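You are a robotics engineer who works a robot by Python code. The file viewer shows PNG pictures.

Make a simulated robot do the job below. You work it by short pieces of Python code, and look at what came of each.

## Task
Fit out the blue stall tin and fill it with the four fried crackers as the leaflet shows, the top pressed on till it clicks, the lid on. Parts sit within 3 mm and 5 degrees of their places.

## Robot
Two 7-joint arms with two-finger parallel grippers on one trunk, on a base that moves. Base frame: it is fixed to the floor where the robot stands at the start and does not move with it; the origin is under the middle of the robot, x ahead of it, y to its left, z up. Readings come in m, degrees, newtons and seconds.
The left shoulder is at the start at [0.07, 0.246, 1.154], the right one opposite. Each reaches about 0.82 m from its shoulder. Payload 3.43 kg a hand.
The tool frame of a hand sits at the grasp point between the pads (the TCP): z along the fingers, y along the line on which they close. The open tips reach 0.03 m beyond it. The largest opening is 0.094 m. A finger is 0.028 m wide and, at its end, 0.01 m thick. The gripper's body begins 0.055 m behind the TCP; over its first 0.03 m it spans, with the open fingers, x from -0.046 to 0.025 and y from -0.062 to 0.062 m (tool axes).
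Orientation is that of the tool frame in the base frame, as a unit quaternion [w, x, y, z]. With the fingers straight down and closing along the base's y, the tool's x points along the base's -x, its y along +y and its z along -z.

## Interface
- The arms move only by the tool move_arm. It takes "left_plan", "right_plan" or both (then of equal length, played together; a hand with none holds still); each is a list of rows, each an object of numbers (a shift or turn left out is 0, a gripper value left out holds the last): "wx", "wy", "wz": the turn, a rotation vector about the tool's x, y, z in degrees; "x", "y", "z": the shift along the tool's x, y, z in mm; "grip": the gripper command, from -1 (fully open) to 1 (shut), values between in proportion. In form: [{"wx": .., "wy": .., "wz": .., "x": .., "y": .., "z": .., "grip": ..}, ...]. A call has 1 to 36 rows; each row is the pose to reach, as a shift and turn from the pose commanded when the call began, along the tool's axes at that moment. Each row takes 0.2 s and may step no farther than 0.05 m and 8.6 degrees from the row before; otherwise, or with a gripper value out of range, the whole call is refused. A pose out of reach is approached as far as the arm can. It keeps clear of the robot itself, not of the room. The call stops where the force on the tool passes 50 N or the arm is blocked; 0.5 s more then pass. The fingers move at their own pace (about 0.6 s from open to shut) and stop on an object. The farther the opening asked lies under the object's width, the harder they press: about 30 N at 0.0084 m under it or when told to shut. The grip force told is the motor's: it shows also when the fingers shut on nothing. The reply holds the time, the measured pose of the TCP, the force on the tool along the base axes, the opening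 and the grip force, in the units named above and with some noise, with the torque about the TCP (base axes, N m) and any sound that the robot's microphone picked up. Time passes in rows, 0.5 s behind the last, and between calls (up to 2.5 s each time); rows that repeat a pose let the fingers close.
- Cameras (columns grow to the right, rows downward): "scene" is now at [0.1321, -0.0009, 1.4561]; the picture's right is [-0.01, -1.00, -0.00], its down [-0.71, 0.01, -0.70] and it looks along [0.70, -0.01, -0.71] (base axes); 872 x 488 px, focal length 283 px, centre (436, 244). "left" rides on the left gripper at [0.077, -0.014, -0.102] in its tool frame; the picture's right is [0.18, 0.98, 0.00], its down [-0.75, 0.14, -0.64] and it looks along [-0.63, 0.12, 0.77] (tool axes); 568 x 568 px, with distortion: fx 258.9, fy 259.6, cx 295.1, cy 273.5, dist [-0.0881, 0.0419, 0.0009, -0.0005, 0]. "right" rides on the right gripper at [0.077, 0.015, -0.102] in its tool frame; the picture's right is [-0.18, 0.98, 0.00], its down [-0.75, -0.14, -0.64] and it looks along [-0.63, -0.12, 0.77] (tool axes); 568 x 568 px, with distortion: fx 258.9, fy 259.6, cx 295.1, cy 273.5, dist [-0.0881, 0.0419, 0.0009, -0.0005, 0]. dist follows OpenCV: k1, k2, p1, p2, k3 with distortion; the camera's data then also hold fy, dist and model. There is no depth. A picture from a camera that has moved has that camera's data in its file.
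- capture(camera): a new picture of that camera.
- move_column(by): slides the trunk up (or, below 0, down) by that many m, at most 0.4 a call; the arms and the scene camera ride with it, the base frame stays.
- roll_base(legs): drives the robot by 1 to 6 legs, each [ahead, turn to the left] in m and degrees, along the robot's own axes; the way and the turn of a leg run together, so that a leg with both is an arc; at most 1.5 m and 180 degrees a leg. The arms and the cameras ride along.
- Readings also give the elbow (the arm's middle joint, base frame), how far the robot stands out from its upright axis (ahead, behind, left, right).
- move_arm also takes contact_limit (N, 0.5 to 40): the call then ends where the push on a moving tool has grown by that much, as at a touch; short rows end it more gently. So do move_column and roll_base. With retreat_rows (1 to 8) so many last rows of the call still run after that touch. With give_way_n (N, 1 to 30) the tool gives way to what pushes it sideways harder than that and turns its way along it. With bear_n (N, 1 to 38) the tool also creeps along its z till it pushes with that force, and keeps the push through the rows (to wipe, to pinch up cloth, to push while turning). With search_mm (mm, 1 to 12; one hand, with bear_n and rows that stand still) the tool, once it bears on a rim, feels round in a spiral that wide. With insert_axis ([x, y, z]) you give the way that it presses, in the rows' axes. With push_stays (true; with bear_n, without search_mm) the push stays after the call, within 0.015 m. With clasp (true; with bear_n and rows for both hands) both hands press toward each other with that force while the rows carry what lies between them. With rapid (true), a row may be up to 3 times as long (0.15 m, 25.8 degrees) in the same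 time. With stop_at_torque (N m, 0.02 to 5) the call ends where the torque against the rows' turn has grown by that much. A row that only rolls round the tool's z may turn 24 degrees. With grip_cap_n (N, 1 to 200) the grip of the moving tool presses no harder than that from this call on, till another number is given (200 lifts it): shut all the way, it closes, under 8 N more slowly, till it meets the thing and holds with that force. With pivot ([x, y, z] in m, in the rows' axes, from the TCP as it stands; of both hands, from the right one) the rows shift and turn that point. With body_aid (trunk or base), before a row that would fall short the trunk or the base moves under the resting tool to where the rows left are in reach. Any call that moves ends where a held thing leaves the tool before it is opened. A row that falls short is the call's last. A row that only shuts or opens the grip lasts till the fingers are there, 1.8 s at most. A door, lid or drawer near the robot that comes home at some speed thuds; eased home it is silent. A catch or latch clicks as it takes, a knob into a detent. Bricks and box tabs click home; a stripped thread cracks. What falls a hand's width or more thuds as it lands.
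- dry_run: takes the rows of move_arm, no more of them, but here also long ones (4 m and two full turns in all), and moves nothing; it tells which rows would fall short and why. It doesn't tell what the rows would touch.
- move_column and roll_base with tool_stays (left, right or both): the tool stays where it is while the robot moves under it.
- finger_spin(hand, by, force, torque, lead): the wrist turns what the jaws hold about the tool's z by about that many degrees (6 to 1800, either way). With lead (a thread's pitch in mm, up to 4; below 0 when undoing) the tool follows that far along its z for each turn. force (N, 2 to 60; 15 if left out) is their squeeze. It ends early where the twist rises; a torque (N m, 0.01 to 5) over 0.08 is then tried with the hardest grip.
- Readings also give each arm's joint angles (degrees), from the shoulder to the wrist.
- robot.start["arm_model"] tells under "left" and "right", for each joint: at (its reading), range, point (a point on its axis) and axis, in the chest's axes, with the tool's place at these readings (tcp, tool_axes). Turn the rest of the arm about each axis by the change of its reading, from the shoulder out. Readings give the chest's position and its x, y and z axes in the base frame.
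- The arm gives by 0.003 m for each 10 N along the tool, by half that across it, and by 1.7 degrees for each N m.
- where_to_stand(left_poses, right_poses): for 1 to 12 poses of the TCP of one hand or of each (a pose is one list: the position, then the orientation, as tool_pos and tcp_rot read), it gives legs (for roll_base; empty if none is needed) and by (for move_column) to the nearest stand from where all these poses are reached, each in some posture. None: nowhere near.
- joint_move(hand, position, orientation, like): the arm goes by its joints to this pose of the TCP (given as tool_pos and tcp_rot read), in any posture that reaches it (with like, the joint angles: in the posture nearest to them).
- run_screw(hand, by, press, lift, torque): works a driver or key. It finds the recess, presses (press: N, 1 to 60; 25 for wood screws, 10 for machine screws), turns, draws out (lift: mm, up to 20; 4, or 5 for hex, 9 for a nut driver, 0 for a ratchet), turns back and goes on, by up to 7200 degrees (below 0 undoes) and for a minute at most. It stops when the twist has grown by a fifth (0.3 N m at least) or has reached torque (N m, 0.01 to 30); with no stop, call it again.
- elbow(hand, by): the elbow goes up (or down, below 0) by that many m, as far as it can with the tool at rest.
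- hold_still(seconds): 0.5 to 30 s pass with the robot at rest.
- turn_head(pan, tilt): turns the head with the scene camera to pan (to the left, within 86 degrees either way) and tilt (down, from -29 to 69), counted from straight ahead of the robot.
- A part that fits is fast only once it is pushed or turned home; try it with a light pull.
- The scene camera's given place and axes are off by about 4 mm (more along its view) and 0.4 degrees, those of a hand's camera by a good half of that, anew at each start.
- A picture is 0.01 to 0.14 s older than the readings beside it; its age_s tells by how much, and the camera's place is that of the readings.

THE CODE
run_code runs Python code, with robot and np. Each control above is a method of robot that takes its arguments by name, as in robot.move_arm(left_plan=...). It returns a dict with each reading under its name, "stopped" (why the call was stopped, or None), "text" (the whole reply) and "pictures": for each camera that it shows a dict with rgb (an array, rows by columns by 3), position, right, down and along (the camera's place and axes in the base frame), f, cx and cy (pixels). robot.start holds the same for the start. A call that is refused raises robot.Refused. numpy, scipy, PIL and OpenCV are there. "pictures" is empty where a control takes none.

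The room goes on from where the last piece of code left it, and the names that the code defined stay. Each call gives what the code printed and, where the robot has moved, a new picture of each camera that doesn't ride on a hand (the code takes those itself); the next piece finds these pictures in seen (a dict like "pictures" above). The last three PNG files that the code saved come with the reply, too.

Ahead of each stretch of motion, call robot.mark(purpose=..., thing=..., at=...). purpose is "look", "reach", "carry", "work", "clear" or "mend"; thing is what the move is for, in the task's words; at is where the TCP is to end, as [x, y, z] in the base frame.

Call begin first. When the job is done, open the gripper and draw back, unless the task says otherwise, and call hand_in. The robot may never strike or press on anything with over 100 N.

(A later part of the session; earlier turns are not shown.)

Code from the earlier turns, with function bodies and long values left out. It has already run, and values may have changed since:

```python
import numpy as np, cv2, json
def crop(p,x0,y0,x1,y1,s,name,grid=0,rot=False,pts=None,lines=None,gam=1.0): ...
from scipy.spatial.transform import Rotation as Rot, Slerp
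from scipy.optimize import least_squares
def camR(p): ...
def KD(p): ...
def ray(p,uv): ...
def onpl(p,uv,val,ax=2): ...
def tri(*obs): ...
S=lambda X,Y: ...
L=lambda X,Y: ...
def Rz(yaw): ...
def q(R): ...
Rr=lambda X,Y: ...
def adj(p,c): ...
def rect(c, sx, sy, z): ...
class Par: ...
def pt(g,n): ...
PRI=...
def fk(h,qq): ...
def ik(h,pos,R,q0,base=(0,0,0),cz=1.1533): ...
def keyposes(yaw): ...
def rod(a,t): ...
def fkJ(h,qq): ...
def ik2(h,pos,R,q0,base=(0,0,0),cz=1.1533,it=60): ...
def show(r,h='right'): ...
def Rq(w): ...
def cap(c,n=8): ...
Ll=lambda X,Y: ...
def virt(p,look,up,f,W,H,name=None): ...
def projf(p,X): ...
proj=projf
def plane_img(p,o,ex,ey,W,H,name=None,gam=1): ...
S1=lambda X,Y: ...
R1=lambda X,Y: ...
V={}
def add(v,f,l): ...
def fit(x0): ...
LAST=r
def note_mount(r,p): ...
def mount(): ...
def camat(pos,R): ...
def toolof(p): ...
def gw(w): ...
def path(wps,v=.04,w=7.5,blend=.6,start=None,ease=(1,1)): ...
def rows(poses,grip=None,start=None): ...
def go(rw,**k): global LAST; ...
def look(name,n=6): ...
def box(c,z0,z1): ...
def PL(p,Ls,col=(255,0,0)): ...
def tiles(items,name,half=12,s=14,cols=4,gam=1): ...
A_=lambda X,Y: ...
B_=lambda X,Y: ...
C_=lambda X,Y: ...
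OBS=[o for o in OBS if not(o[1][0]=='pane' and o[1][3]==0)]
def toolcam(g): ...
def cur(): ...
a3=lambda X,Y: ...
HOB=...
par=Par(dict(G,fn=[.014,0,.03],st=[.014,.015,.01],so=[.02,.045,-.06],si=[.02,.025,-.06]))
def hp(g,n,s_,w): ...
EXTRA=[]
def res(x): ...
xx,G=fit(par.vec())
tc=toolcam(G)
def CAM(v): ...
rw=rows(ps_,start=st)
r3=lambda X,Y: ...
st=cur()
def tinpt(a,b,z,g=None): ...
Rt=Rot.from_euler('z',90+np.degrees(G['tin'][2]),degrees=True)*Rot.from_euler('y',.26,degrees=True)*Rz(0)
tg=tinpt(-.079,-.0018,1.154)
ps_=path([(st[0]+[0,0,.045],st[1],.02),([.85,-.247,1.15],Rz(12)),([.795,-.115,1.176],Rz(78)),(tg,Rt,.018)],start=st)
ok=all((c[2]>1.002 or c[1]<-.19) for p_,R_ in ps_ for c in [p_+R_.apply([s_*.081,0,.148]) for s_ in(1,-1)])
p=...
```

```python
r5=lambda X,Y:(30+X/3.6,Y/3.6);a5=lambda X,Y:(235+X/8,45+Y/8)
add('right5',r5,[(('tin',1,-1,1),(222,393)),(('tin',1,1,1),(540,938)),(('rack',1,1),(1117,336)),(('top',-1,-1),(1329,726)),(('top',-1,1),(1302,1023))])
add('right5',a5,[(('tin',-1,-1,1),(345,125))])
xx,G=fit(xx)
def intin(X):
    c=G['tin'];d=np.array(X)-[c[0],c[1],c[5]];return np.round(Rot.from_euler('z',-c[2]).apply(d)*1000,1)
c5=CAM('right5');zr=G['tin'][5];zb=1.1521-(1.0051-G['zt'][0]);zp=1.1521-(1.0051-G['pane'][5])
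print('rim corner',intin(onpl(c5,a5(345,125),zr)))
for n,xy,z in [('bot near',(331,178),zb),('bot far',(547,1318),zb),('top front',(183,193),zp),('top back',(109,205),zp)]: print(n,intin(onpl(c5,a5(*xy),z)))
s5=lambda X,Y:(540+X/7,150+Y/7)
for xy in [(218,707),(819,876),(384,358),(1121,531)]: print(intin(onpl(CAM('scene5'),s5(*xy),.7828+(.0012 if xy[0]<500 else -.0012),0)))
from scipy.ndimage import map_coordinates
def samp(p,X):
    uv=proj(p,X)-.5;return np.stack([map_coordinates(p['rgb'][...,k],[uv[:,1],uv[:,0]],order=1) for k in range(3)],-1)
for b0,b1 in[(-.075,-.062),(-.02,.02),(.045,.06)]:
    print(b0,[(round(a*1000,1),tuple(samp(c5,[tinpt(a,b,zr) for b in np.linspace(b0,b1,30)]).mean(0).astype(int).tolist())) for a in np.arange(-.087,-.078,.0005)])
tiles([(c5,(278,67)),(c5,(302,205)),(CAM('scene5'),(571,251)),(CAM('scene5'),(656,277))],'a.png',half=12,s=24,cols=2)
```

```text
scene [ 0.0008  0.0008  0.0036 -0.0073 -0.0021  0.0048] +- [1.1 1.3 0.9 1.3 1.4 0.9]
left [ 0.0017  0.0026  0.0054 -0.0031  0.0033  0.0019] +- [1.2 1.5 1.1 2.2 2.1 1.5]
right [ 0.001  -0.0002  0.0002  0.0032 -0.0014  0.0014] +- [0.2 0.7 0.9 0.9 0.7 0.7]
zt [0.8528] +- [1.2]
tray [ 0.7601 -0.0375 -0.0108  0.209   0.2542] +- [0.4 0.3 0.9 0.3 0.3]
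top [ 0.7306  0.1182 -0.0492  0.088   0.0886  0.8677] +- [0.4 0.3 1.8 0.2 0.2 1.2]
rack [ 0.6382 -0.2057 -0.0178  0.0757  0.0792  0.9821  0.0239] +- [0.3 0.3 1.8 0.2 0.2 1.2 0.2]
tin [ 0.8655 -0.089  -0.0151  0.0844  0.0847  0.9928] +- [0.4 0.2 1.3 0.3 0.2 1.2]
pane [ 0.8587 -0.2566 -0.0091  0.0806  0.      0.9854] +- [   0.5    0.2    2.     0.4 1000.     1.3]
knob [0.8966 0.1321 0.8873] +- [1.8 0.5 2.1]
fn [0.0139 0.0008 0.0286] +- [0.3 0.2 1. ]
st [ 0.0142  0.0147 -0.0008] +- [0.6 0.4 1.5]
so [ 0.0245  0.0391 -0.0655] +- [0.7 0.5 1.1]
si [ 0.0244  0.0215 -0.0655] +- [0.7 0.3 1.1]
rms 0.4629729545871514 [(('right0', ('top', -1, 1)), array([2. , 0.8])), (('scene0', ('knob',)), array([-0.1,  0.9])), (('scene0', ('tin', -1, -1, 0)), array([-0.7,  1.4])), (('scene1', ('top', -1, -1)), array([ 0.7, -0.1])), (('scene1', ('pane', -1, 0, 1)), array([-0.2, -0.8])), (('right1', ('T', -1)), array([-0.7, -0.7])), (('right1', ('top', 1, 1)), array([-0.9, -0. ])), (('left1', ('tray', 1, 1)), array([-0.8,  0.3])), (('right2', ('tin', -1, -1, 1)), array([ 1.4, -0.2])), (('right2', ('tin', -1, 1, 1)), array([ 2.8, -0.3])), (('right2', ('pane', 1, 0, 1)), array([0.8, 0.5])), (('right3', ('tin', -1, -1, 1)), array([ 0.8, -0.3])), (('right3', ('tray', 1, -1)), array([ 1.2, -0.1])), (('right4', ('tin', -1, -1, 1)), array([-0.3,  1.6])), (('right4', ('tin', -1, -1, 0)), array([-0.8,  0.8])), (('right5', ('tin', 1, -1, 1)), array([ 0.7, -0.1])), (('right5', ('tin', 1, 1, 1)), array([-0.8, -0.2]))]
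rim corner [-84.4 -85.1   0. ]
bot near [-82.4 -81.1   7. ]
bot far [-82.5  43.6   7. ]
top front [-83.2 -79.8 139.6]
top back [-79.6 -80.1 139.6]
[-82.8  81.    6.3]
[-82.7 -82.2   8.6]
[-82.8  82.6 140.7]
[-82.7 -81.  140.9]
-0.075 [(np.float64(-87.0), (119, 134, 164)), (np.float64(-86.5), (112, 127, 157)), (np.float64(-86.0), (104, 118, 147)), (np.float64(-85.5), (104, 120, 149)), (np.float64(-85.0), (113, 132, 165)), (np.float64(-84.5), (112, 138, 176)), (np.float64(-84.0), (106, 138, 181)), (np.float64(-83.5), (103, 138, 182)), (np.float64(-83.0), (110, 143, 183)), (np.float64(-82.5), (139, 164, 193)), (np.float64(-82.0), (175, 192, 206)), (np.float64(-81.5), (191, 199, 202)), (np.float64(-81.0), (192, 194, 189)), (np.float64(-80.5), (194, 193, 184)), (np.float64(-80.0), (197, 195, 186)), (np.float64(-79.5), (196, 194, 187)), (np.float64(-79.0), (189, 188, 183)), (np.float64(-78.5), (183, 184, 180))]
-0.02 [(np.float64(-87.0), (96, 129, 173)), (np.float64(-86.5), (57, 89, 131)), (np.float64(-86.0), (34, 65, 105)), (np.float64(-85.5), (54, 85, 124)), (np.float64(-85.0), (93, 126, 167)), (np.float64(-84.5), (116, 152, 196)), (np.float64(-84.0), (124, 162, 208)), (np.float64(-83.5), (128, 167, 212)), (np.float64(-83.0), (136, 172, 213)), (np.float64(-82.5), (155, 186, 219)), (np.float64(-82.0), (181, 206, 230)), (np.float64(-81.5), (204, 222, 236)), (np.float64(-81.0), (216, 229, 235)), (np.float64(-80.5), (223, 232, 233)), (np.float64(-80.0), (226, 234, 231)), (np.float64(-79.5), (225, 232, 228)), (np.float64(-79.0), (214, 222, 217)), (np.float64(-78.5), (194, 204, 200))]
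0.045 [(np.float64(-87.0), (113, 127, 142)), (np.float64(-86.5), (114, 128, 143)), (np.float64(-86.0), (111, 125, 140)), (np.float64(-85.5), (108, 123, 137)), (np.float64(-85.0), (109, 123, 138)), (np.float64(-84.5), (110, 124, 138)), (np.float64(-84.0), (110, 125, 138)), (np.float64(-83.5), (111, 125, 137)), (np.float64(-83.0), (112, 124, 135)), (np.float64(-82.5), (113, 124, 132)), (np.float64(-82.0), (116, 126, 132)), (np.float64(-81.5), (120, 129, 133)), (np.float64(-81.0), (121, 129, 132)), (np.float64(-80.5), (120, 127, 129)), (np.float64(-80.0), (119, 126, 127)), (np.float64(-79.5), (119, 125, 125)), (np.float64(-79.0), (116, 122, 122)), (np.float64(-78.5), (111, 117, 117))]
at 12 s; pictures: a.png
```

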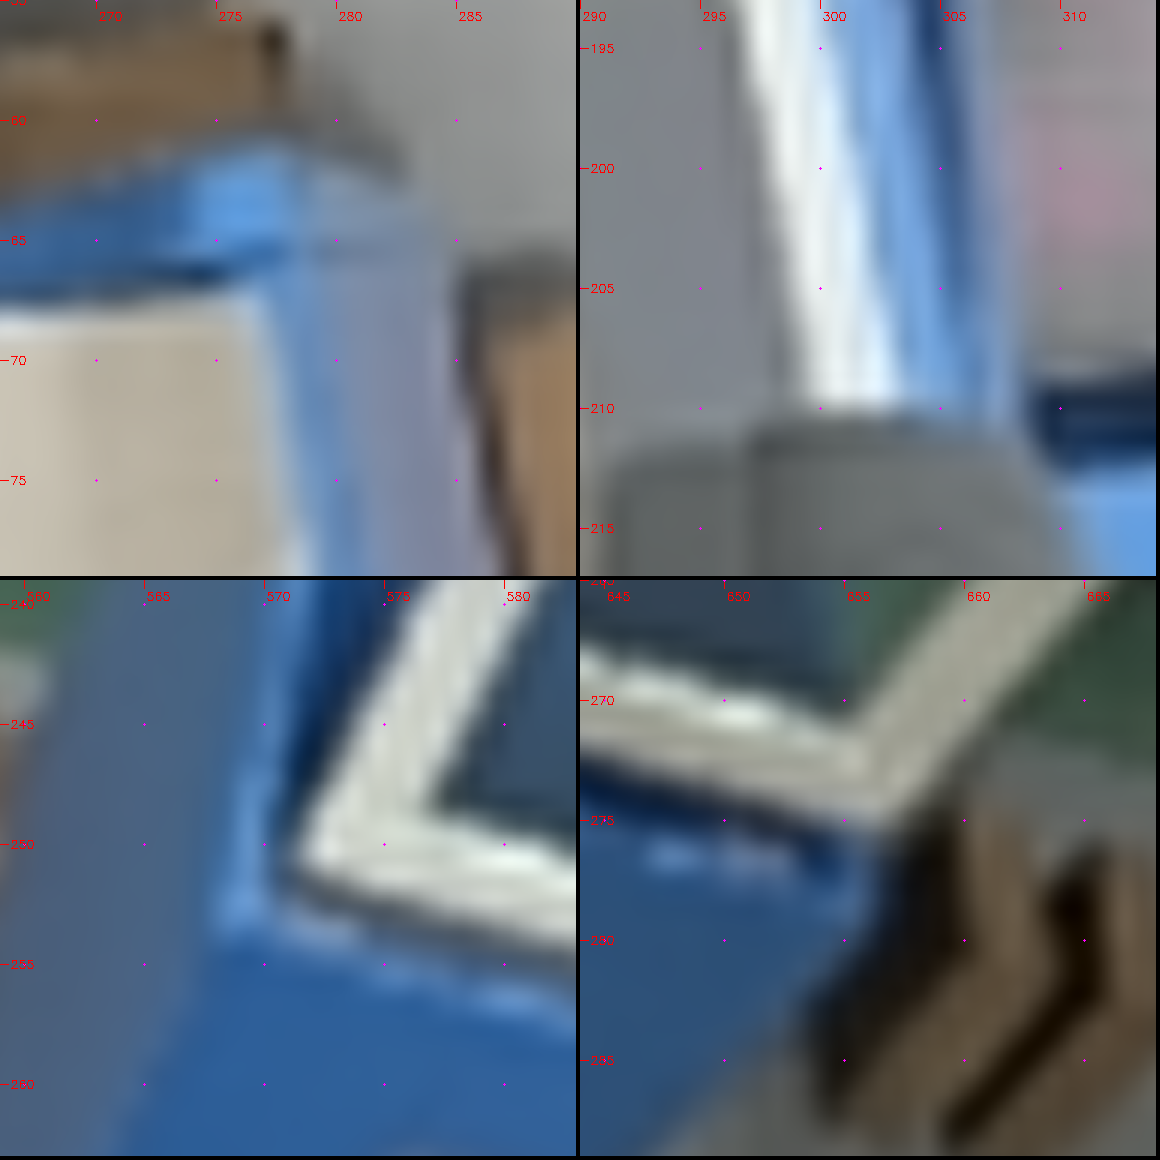

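```python
zf=G['zt'][0]+.003
print('floor corners',intin(onpl(c5,r5(471,356),zf)),intin(onpl(c5,r5(641,757),zf)),'rim',intin(onpl(c5,r5(222,393),zr)),intin(onpl(c5,r5(540,938),zr)),'inner rim',intin(onpl(c5,r5(243,407),zr)),intin(onpl(c5,r5(544,928),zr)))
print('floor edge near',intin(onpl(c5,a5(0,266),zf)),intin(onpl(c5,a5(105,241),zf)))
c4=CAM('right4');print('in holder',onpl(c4,r3(420,237),G['pane'][5]),onpl(c4,r3(499,229),G['zt'][0]))
c4=CAM('right3');print('in holder',onpl(c4,r3(449,251),G['pane'][5]),onpl(c4,r3(517,231),G['zt'][0]))
print('side by side 3',intin(onpl(c4,r3(1132,101),zr)),intin(onpl(c4,r3(835,169),G['zt'][0])))
c4=CAM('right4');print('side by side 4',intin(onpl(c4,r3(1251,33),zr)),intin(onpl(c4,r3(852,157),G['zt'][0])))
```

```text
floor corners [  83.1  -81.1 -137. ] [  82.8   82.4 -137. ] rim [ 85.1 -84.7   0. ] [83.5 85.3  0. ] inner rim [ 82.1 -81.2   0. ] [80.1 81.5  0. ]
floor edge near [ -20.3  -82.5 -137. ] [ -37.5  -82.4 -137. ]
in holder [ 0.778  -0.253   0.9854] [ 0.7772 -0.2521  0.8528]
in holder [ 0.778  -0.2557  0.9854] [ 0.7774 -0.2515  0.8528]
side by side 3 [-84.4 -85.    0. ] [ -84.2  -84.3 -140. ]
side by side 4 [-84.7 -84.8   0. ] [ -84.8  -84.2 -140. ]
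at 12 s; pictures: none, as the robot has not moved
```

```python
st=cur()
Rt=Rot.from_euler('x',.25,degrees=True)*st[1]
bot=st[0]+st[1].apply([0,0,.152]);p1=bot+[.0018,.0002,0]-Rt.apply([0,0,.152])
zs=[-.002,-.005,-.008,-.011,-.014,-.018]+list(np.linspace(-.023,1.0245-st[0][2],22))
ps_=[(p1+[0,0,z],Rt) for z in zs];print(p1-st[0])
robot.mark(purpose='carry',thing='window pane',at=list(ps_[-1][0]))
go(rows(ps_,start=st),contact_limit=3.5)
p=look('right6')
crop(p,0,0,568,340,2.6,'r.png',grid=10)
V['scene6']=('scene',cap('scene'))
crop(V['scene6'][1],540,150,720,325,7,'s.png',grid=10)
```

```text
[ 0.0018 -0.0005  0.    ]
t 18.2 stopped None | pos [0.7862, -0.0904, 1.0256] rot [0.004, -0.702, 0.712, 0.0] F [-0.3, 0.4, -0.6] T [0.01, 0.06, 0.06] w 0.0021 gf 29.9 
  q [121.5, 64.9, 60.5, 94.6, -43.4, -106.8, -4.3] elbow [0.5502, -0.3311, 1.2179] chest [0.1598, 0.0344, 1.1544]
   right joints allow a turn about the tool's z of [250.0, -180.0]
right6 tool [ 0.7858 -0.0901  1.0261] [89.2273 -0.2549 -0.3274] mount [ 0.0766  0.0152 -0.1018]
at 18 s; pictures: scene, r.png, s.png
```

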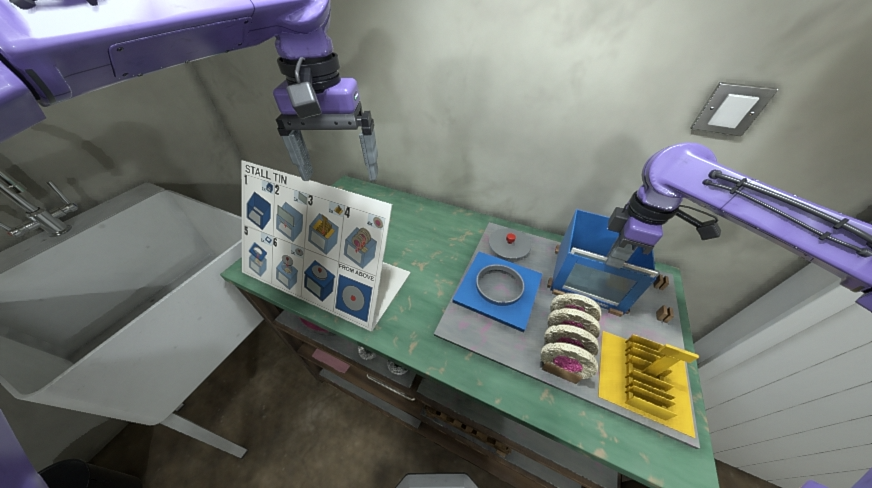

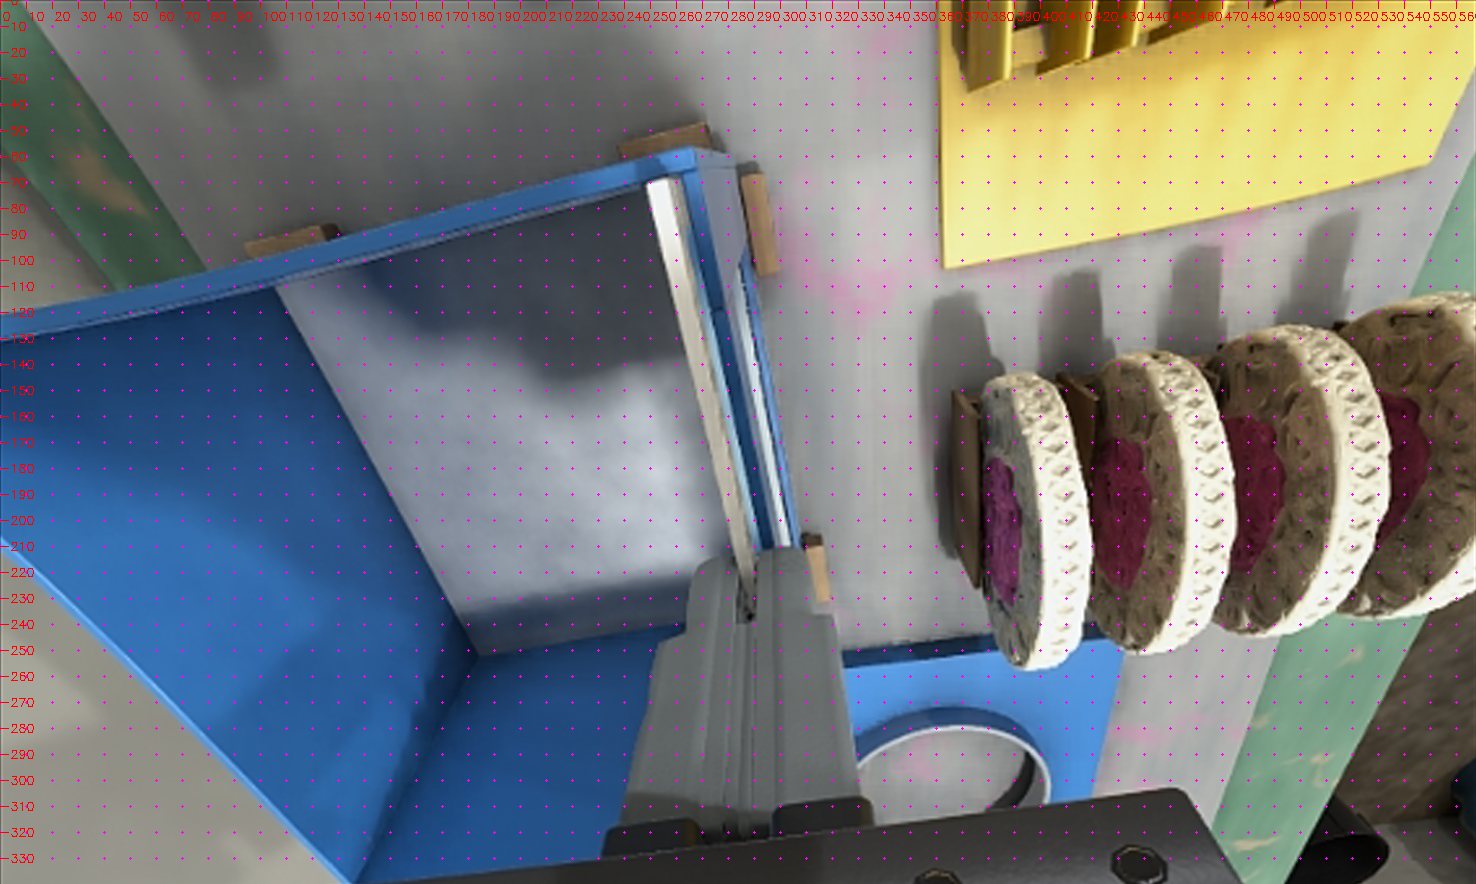

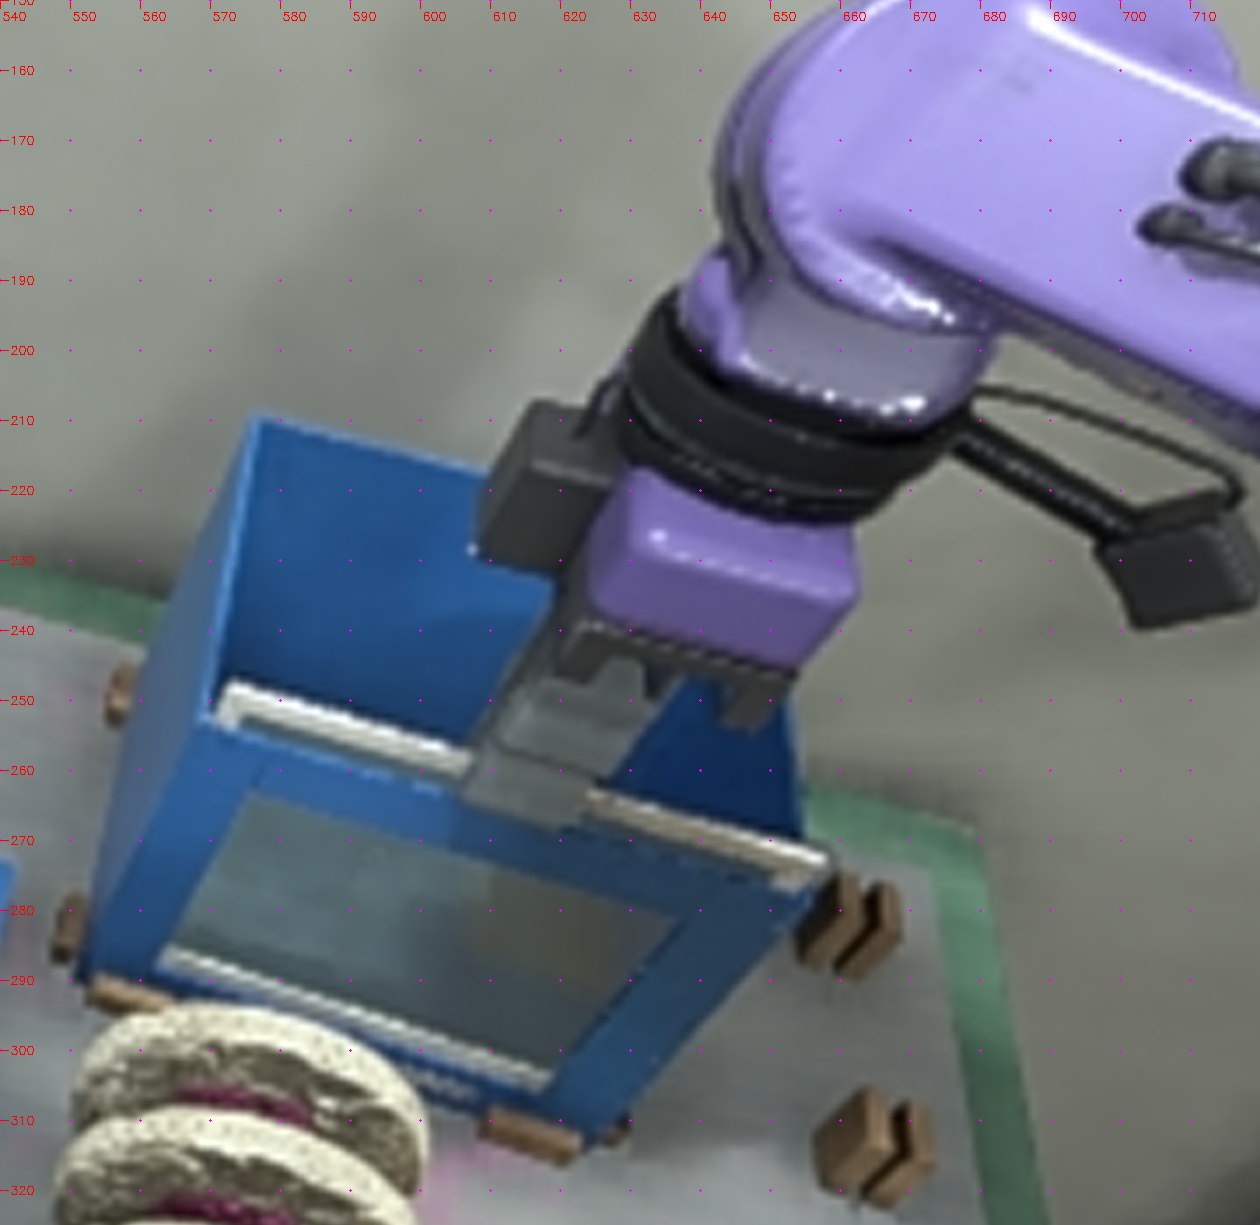

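```python
st=cur()
end=st[0]+[-.004,-.003,.018]
robot.mark(purpose='clear',thing='window pane',at=list(end))
ps_=[(st[0]+[0,0,-.002],st[1]),(st[0]+[0,0,-.002],st[1]),(st[0]+[0,0,.004],st[1]),(st[0]+[-.002,-.0015,.013],st[1]),(end,st[1])]
go(rows(ps_,start=st,grip=lambda i,n:1 if i==0 else gw(.028)))
p=look('right7')
crop(p,0,0,568,340,2.6,'r.png',grid=10)
crop(p,220,40,330,340,4,'a.png',grid=10)
V['scene7']=('scene',cap('scene'))
crop(V['scene7'][1],540,150,720,325,7,'s.png',grid=10)
```

```text
t 19.7 stopped None | pos [0.7811, -0.0913, 1.0434] rot [0.004, -0.702, 0.712, 0.0] F [0.6, -0.5, -0.1] T [-0.02, 0.01, 0.01] w 0.0284 gf 0.0 
  q [124.2, 65.2, 60.1, 95.1, -41.0, -109.6, -2.8] elbow [0.5454, -0.3372, 1.2236] chest [0.1598, 0.0344, 1.1544]
   right joints allow a turn about the tool's z of [250.0, -180.0]
right7 tool [ 0.7816 -0.0911  1.0432] [89.2156 -0.3577 -0.2866] mount [ 0.0767  0.0142 -0.101 ]
at 20 s; pictures: scene, r.png, a.png, s.png
```

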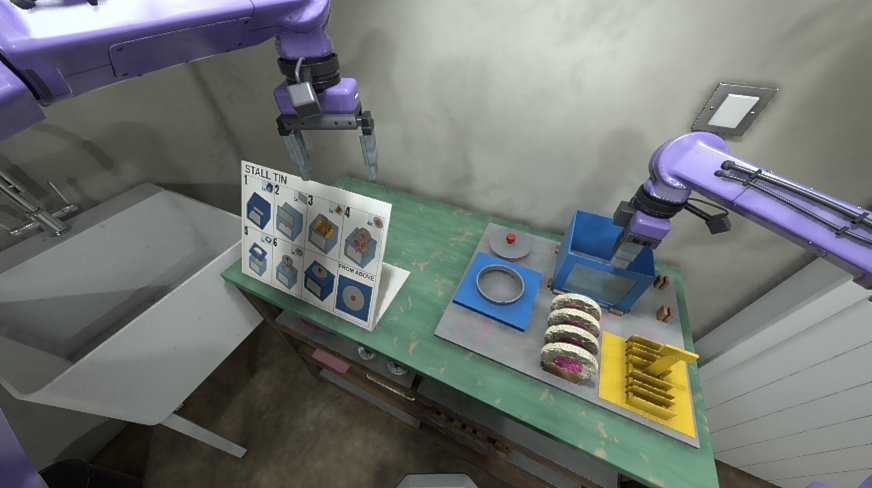

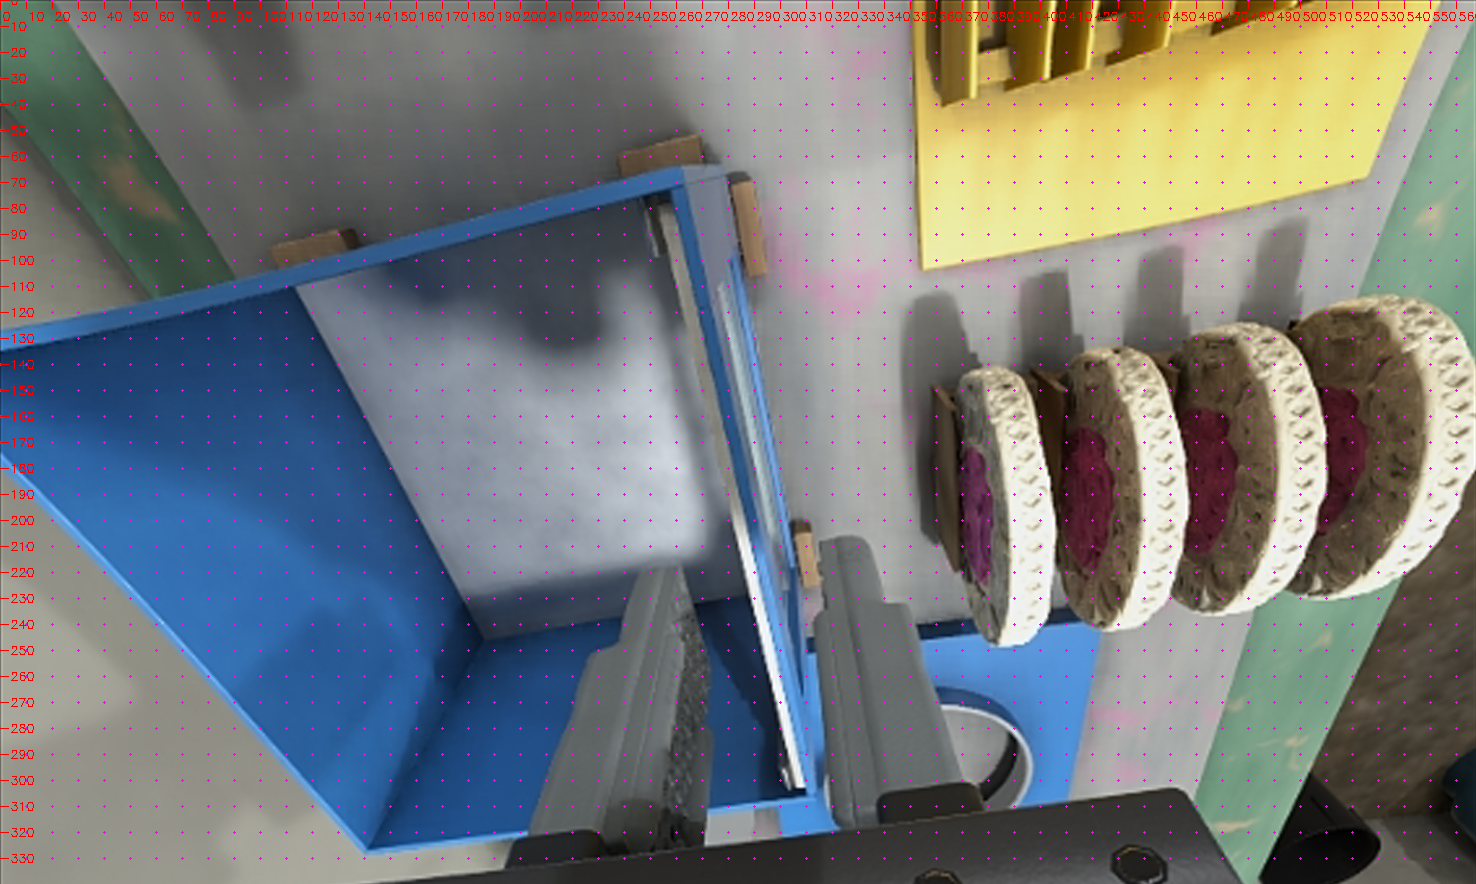

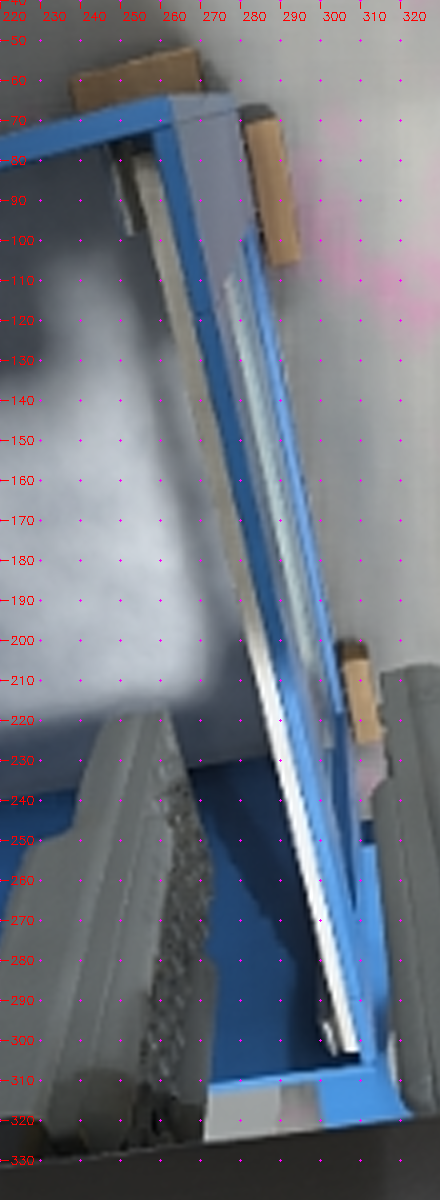

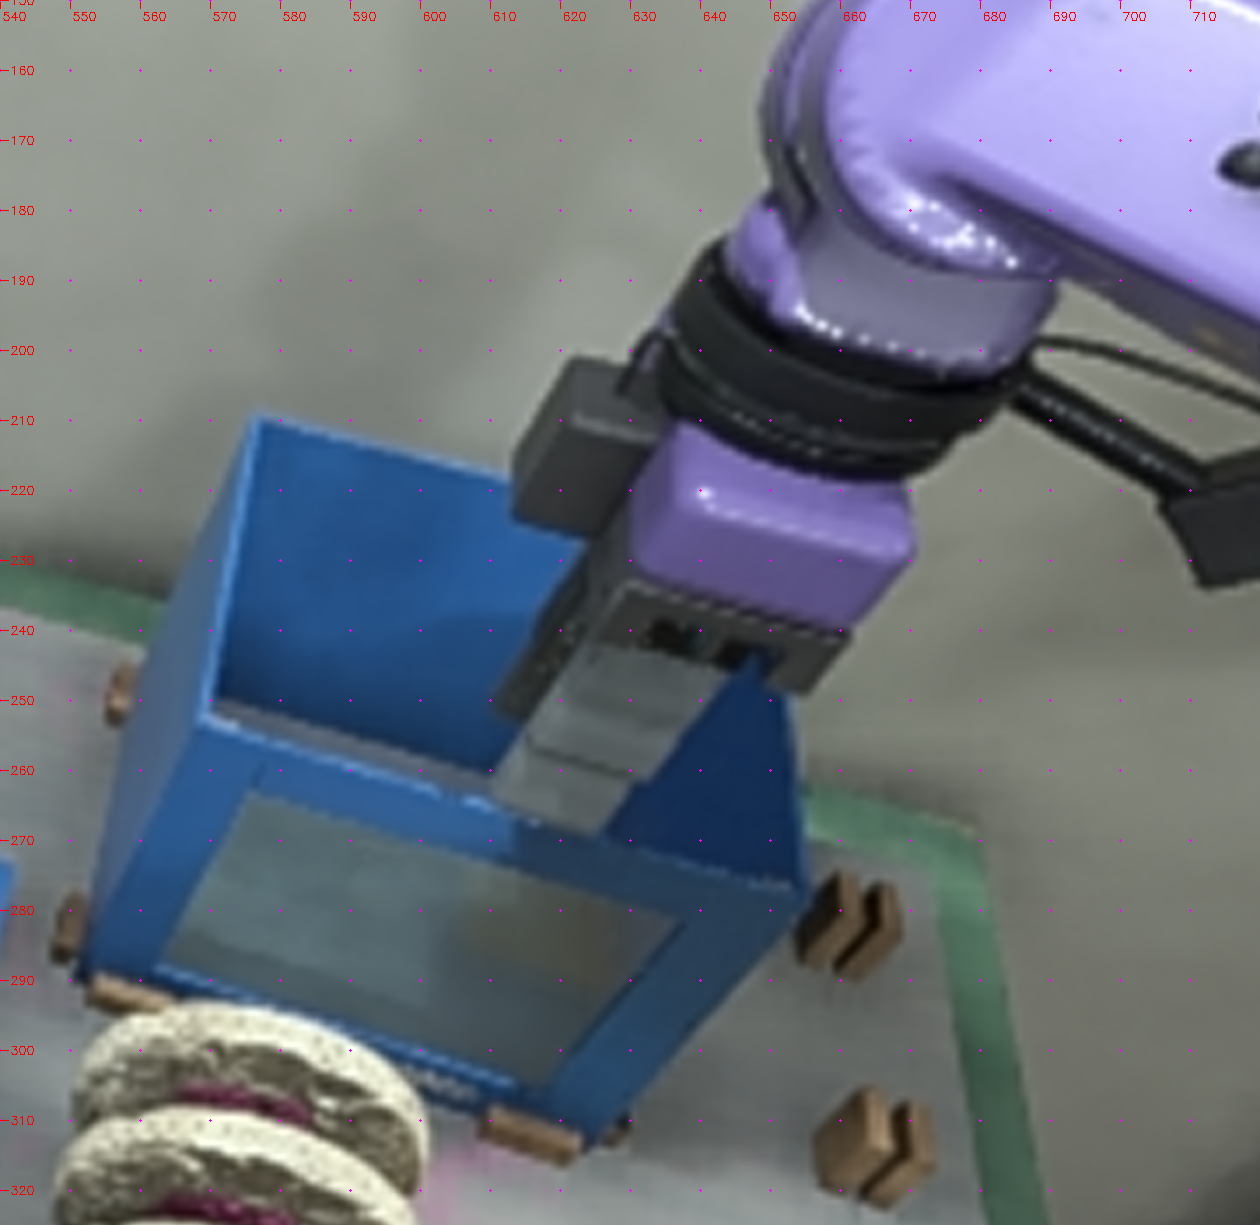

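```python
r6=lambda X,Y:(X/2.6,Y/2.6);a7=lambda X,Y:(220+X/4,40+Y/4)
add('right6',r6,[(('tin',-1,-1,1),(693,147)),(('rack',1,1),(945,269)),(('rack',-1,1),(1431,163))])
add('right7',r6,[(('tin',1,1,1),(365,856)),(('rack',1,1),(923,270)),(('rack',-1,1),(1367,177))])
add('right7',a7,[(('tin',-1,-1,1),(168,94)),(('tin',-1,1,1),(374,1065))])
st=cur();CMD=(st[0]-np.array([-.0002,.0013,.0002]),st[1])
def go(rw,**k):
    global LAST,CMD
    LAST=robot.move_arm(right_plan=rw,**k);show(LAST)
    l=rw[-1];c=(CMD[0]+CMD[1].apply([l.get(a,0)/1000 for a in'xyz']),CMD[1]*Rot.from_rotvec([l.get(a,0) for a in('wx','wy','wz')],degrees=True))
    m=cur();e=m[0]-c[0];er=(m[1]*c[1].inv()).as_rotvec();print('  off the aim by mm',np.round(e*1000,1),'deg',np.round(np.degrees(er),2))
    a=1 if (LAST['stopped'] or np.linalg.norm(e)>.004) else .2
    CMD=(c[0]+a*e,Rot.from_rotvec(a*er)*c[1]);return LAST
tg=np.array([G['rack'][0],G['rack'][1],1.022]);Rt=Rz(90+np.degrees(G['rack'][2]))
robot.mark(purpose='reach',thing='rack',at=list(tg))
go(rows(path([(tg+[.004,.003,.026],Rt),(tg,Rt,.018)],start=CMD),start=CMD))
p=look('right8')
crop(p,60,0,540,340,3.1,'r.png',grid=10)
V['scene8']=('scene',cap('scene'))
crop(V['scene8'][1],425,195,765,455,4.4,'s.png',grid=10)
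```

```text
t 21.7 stopped None | pos [0.6378, -0.2064, 1.0252] rot [-0.003, -0.698, 0.716, 0.0] F [0.7, -1.4, -0.1] T [-0.03, 0.02, 0.01] w 0.0284 gf 0.1 
  q [133.2, 106.3, 63.4, 129.7, -34.5, -140.6, 16.9] elbow [0.416, -0.4318, 1.1053] chest [0.16, 0.0343, 1.1539]
   right joints allow a turn about the tool's z of [160.0, -200.0]
  off the aim by mm [0.6 0.8 2. ] deg [-0.18  0.25 -0.35]
right8 tool [ 0.6387 -0.2051  1.0242] [88.6242  0.1924  0.2449] mount [ 0.0755  0.0137 -0.1   ]
at 22 s; pictures: scene, r.png, s.png
```

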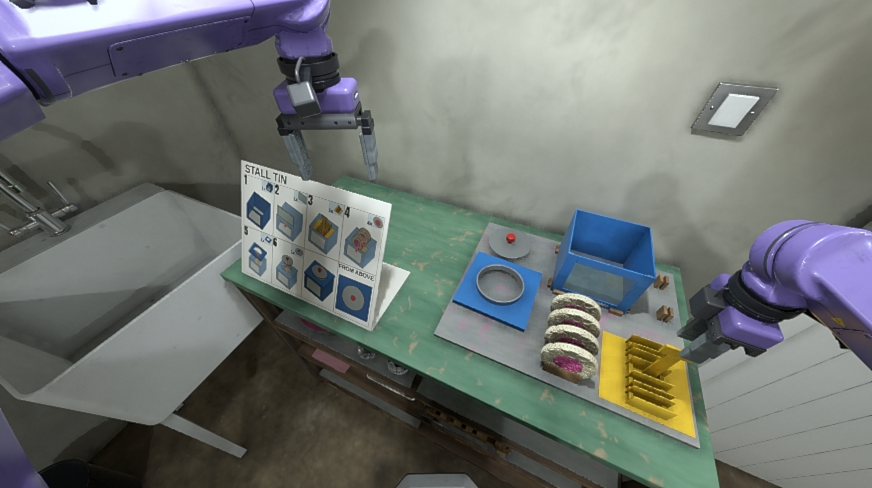

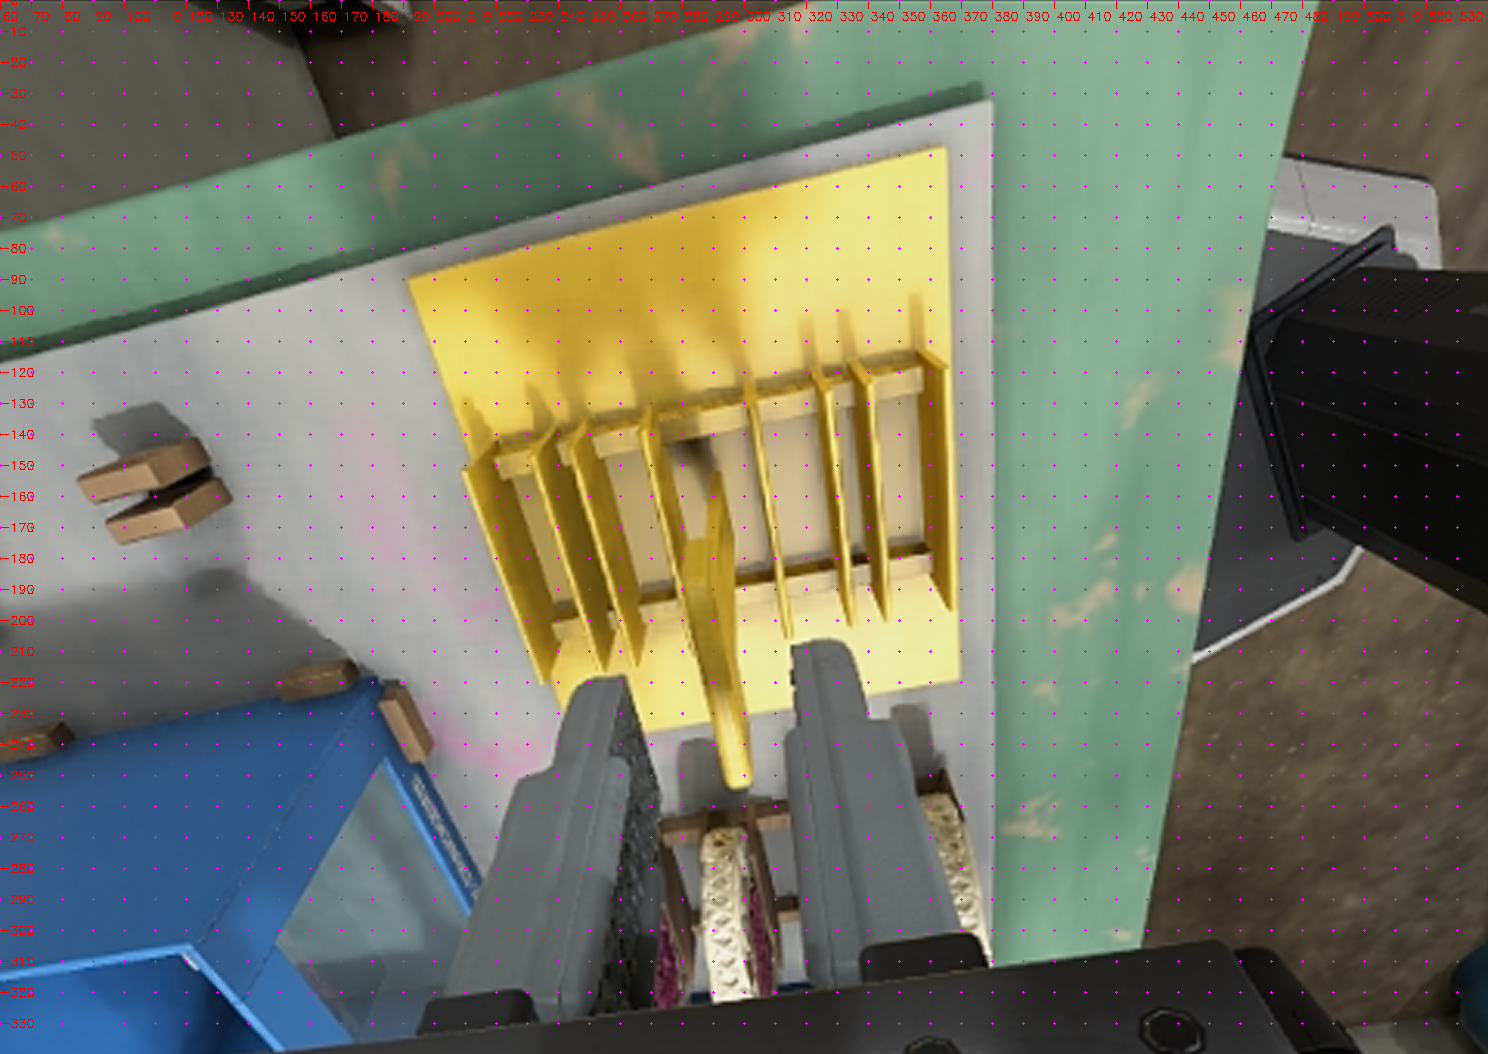

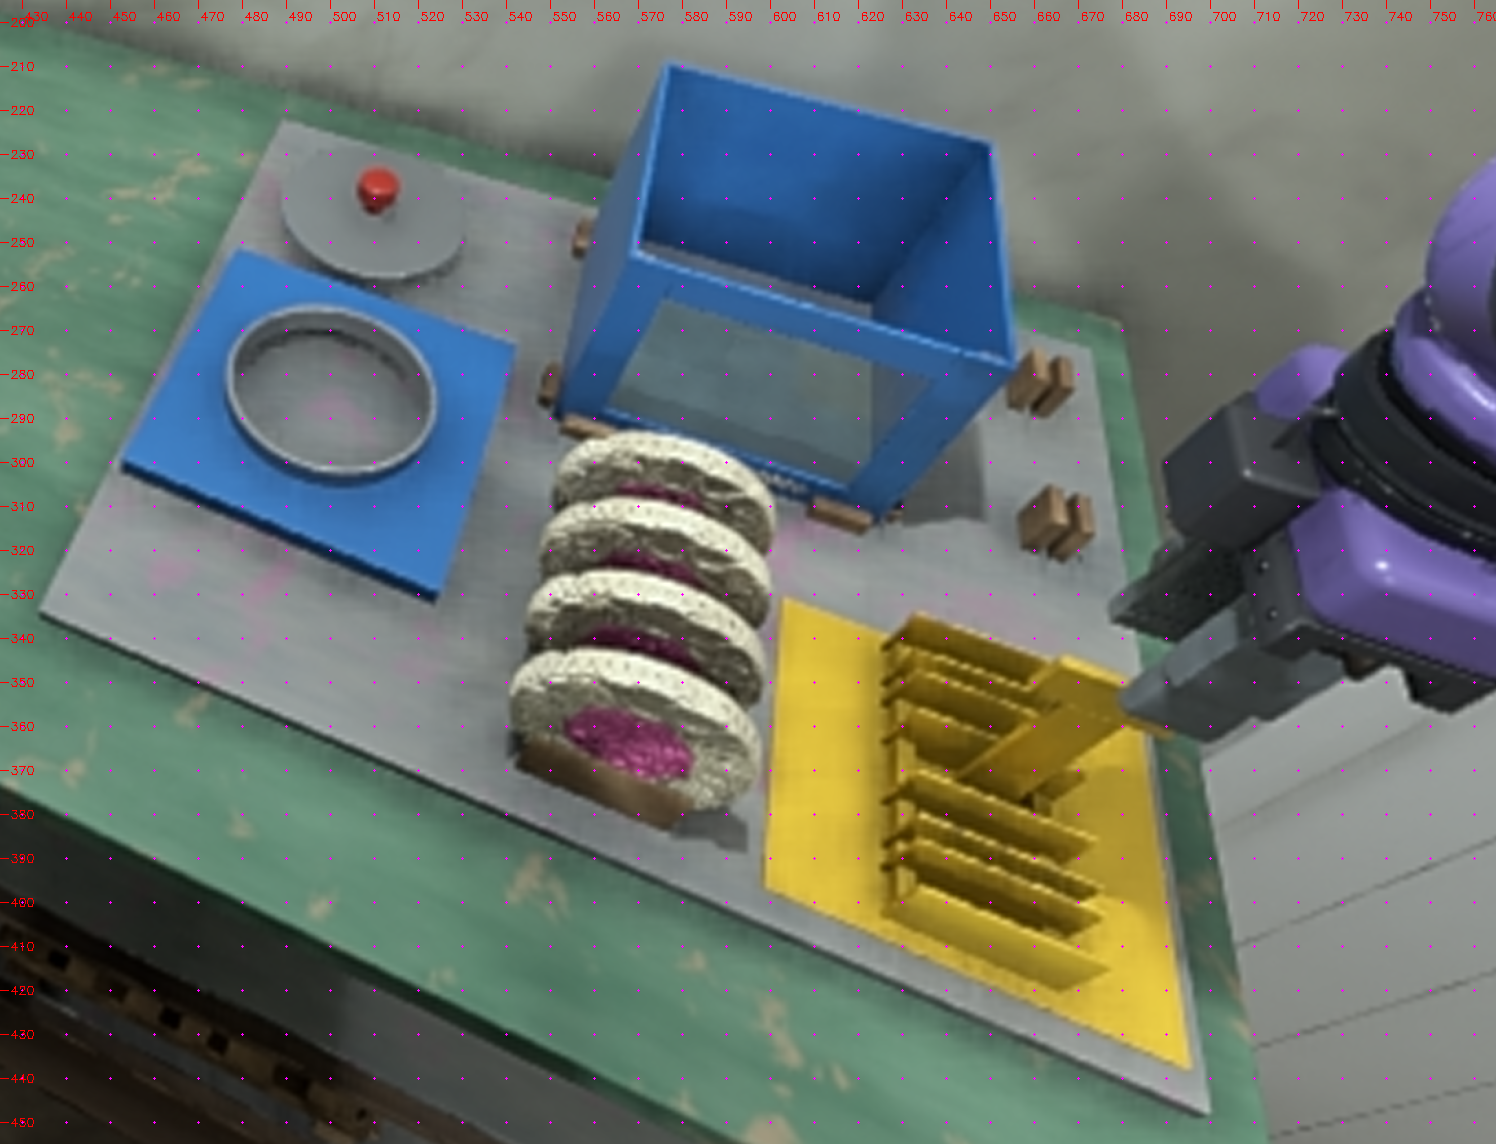

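```python
r8=lambda X,Y:(60+X/3.1,Y/3.1)
add('right8',r8,[(('rack',1,-1),(408,281)),(('rack',-1,-1),(946,147)),(('rack',-1,1),(961,681)),(('tray',-1,-1),(993,100)),(('tin',-1,-1,1),(190,945)),(('T',1),(740,788)),(('T',-1),(695,540))])
SV=np.r_[[.0005]*3,np.radians([.08]*3)]
def camg(v,g):
    c,p=V[v];p=adj(p,g[c]+(g[v] if v in g else 0))
    if 'foc' in g and c!='scene': p['f']=p['f']*(1+g['foc'][0]);p['fy']=p['fy']*(1+g['foc'][0])
    return p
def CAM(v): return camg(v,G)
def toolcam(g):
    p=adj(camat([0,0,0],Rot.identity()),g['right'])
    if 'foc' in g: p['f']=p['f']*(1+g['foc'][0]);p['fy']=p['fy']*(1+g['foc'][0])
    return p
def res(x):
    g=par.un(x);vs=sorted({o[0] for o in OBS});cs={v:camg(v,g) for v in vs};tc=toolcam(g)
    r=np.zeros((len(OBS),2))
    for v in vs:
        ii=[i for i,o in enumerate(OBS) if o[0]==v]
        r[ii]=(proj(cs[v],np.array([pt(g,OBS[i][1]) for i in ii]))-np.array([OBS[i][2] for i in ii]))/.3
    h=[(proj(tc,hp(g,n,s_,w))[0]-uv)/(1.5 if n=='ff' else .5) for n,s_,w,uv in HOB]
    return np.concatenate([r.ravel()]+h+[g[c]/PRI[c] for c in PRI]+[g['pane'][4:5],(g['fn'][2:]-.029)/.001,g['foc']/.003]+[g[v]/SV for v in vs if v in g]+[f(g) for f in EXTRA])
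def refit():
    global par,xx,G
    d=dict(G);d.setdefault('foc',[0.])
    for v in {o[0] for o in OBS}:
        if not v.startswith('scene') or v=='scene0': d.setdefault(v,np.zeros(6))
    par=Par(d);s=least_squares(res,par.vec(),x_scale=1e-3,loss='soft_l1',f_scale=2,max_nfev=25);G=par.un(s.x);sd=par.un(np.sqrt(np.diag(np.linalg.pinv(s.jac.T@s.jac))))
    for k,v in G.items(): print(k,np.round(v*1000,1),'+-',np.round(sd[k]*1000,1))
    e=(s.fun[:2*len(OBS)]*.3).reshape(-1,2);print('rms',e.std(),[(o[:2],np.round(x,1)) for o,x in zip(OBS,e) if abs(x).max()>.7])
refit()
print(mount()[0])
def inob(X,k='rack'):
    c=G[k];d=np.array(X)-[c[0],c[1],G['zt'][0]];return np.round(Rot.from_euler('z',-c[2]).apply(d)*1000,1)
c8=CAM('right8');c1=CAM('right1')
for a,b in [((952,611),(509,332)),((886,623),(516,420)),((851,628),(509,462)),((788,638),(523,537)),((638,666),(533,701)),((606,672),(528,733)),((543,684),(535,792))]:
    X,e=tri((c8,r8(*a)),(c1,R1(*b)));print(inob(X),e)
crop(c8,200,105,375,230,8,'a.png',grid=10)
```

```text
scene [ 1.3  0.9  4.  -7.6 -2.5  4.9] +- [1.1 1.2 1.2 1.3 1.5 1.2]
left [ 1.3  2.5  5.7 -2.1  3.2  1.6] +- [1.  1.2 1.2 1.8 1.9 1.7]
right [ 1.  -0.3  0.2  3.9 -1.   0.9] +- [0.2 0.6 0.9 0.9 1.  1. ]
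zt [853.] +- [1.1]
tray [759.6 -37.7 -10.5 208.6 254.2] +- [0.5 0.4 1.2 0.4 0.4]
top [730.5 118.  -48.8  88.   88.6 867.3] +- [0.6 0.5 1.8 0.3 0.2 1.3]
rack [ 637.9 -205.6  -18.5   75.5   79.1  981.8   24.2] +- [0.3 0.3 1.4 0.1 0.1 1.1 0.2]
tin [865.2 -88.8 -12.1  84.4  84.6 992.2] +- [0.4 0.4 1.4 0.2 0.2 1.1]
pane [ 858.7 -256.4   -7.6   80.7   -0.   984.9] +- [   0.5    0.4    1.9    0.3 1000.     1.2]
knob [895.9 132.  887.6] +- [1.5 0.7 1.8]
fn [13.9  0.8 28.7] +- [0.3 0.2 0.9]
st [14.1 14.6 -0.6] +- [0.7 0.4 1.4]
so [ 24.5  39.  -65.4] +- [0.6 0.5 1. ]
si [ 24.5  21.4 -65.4] +- [0.6 0.3 1. ]
foc [0.2] +- [1.2]
right4 [-0.1  0.4  0.2 -0.8 -0.6 -0.2] +- [0.4 0.4 0.4 1.1 1.3 1.3]
scene0 [ 0.   0.1 -0.1 -0.3 -0.3  0.1] +- [0.5 0.5 0.5 0.8 0.8 1. ]
left1 [-0.3 -0.2  0.1 -0.3  0.4 -0.7] +- [0.5 0.5 0.5 1.2 1.2 1.2]
right7 [-0.1 -0.3 -0.4  0.4  0.2  0.1] +- [0.3 0.3 0.3 1.1 1.  1. ]
right8 [ 0.8  0.1 -0.5  2.2 -0.9  1. ] +- [0.4 0.4 0.4 1.4 1.1 1. ]
right0 [-0.3  0.5 -0.6 -1.   1.4  0.8] +- [0.5 0.5 0.6 1.1 1.1 1.1]
right1 [-0.3 -0.3  0.3 -0.2 -0.4 -0.2] +- [0.4 0.4 0.4 1.  1.  0.9]
right5 [0.1 0.  1.  0.4 0.8 0.4] +- [0.4 0.4 0.4 1.1 1.1 1. ]
right3 [ 0.1 -0.   0.4  0.7  0.8 -1. ] +- [0.4 0.3 0.3 1.1 1.2 1.2]
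right2 [ 0.8 -0.  -0.5 -0.   1.2 -0.4] +- [0.4 0.3 0.3 1.2 1.3 1.1]
left0 [ 0.4  0.3  0.  -0.   0.1  1. ] +- [0.5 0.5 0.5 1.2 1.1 1.2]
right6 [ 0.1 -0.3  0.2 -0.8 -1.5 -0.1] +- [0.3 0.4 0.4 1.2 1.2 1.1]
rms 0.799769031387864 [(('right0', ('top', -1, 1)), array([0.7, 0.3])), (('scene0', ('knob',)), array([-0.1,  0.7])), (('scene0', ('tin', -1, -1, 0)), array([-0.6,  1.2])), (('scene1', ('top', -1, -1)), array([ 0.7, -0.1])), (('scene1', ('pane', -1, 0, 1)), array([-0.3, -0.8])), (('right1', ('T', 1)), array([ 0.8, -0. ])), (('right1', ('T', -1)), array([-0.6, -0.9])), (('right1', ('top', 1, 1)), array([-0.8,  0.1])), (('left1', ('tray', 1, 1)), array([-0.8,  0.2])), (('left1', ('top', 1, -1)), array([0.7, 0. ])), (('right5', ('tin', 1, 1, 1)), array([-0.9, -0.1])), (('right7', ('tin', 1, 1, 1)), array([ 0. , -0.8])), (('right7', ('tin', -1, 1, 1)), array([0.3, 1.3])), (('right8', ('T', 1)), array([ 1. , -0.2])), (('right8', ('T', -1)), array([ 0.1, 11.2]))]
[ 0.0767  0.0147 -0.1011]
[-65.6  34.1  38.2] [array([ 0.3, -0.2]), array([0.1, 0.3])]
[-45.   34.5  38. ] [array([ 0.1, -0.1]), array([0.1, 0.1])]
[-34.2  33.   40.1] [array([ 0.4, -0.2]), array([0.1, 0.4])]
[-14.2  34.3  36.9] [array([-0.,  0.]), array([-0., -0.])]
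[35.2 34.9 36.6] [array([-0.4,  0.3]), array([-0.1, -0.4])]
[45.3 33.8 38.9] [array([-0.4,  0.3]), array([-0.1, -0.3])]
[66.9 34.4 37.4] [array([-0.2,  0.1]), array([-0. , -0.1])]
at 22 s; pictures: a.png
```

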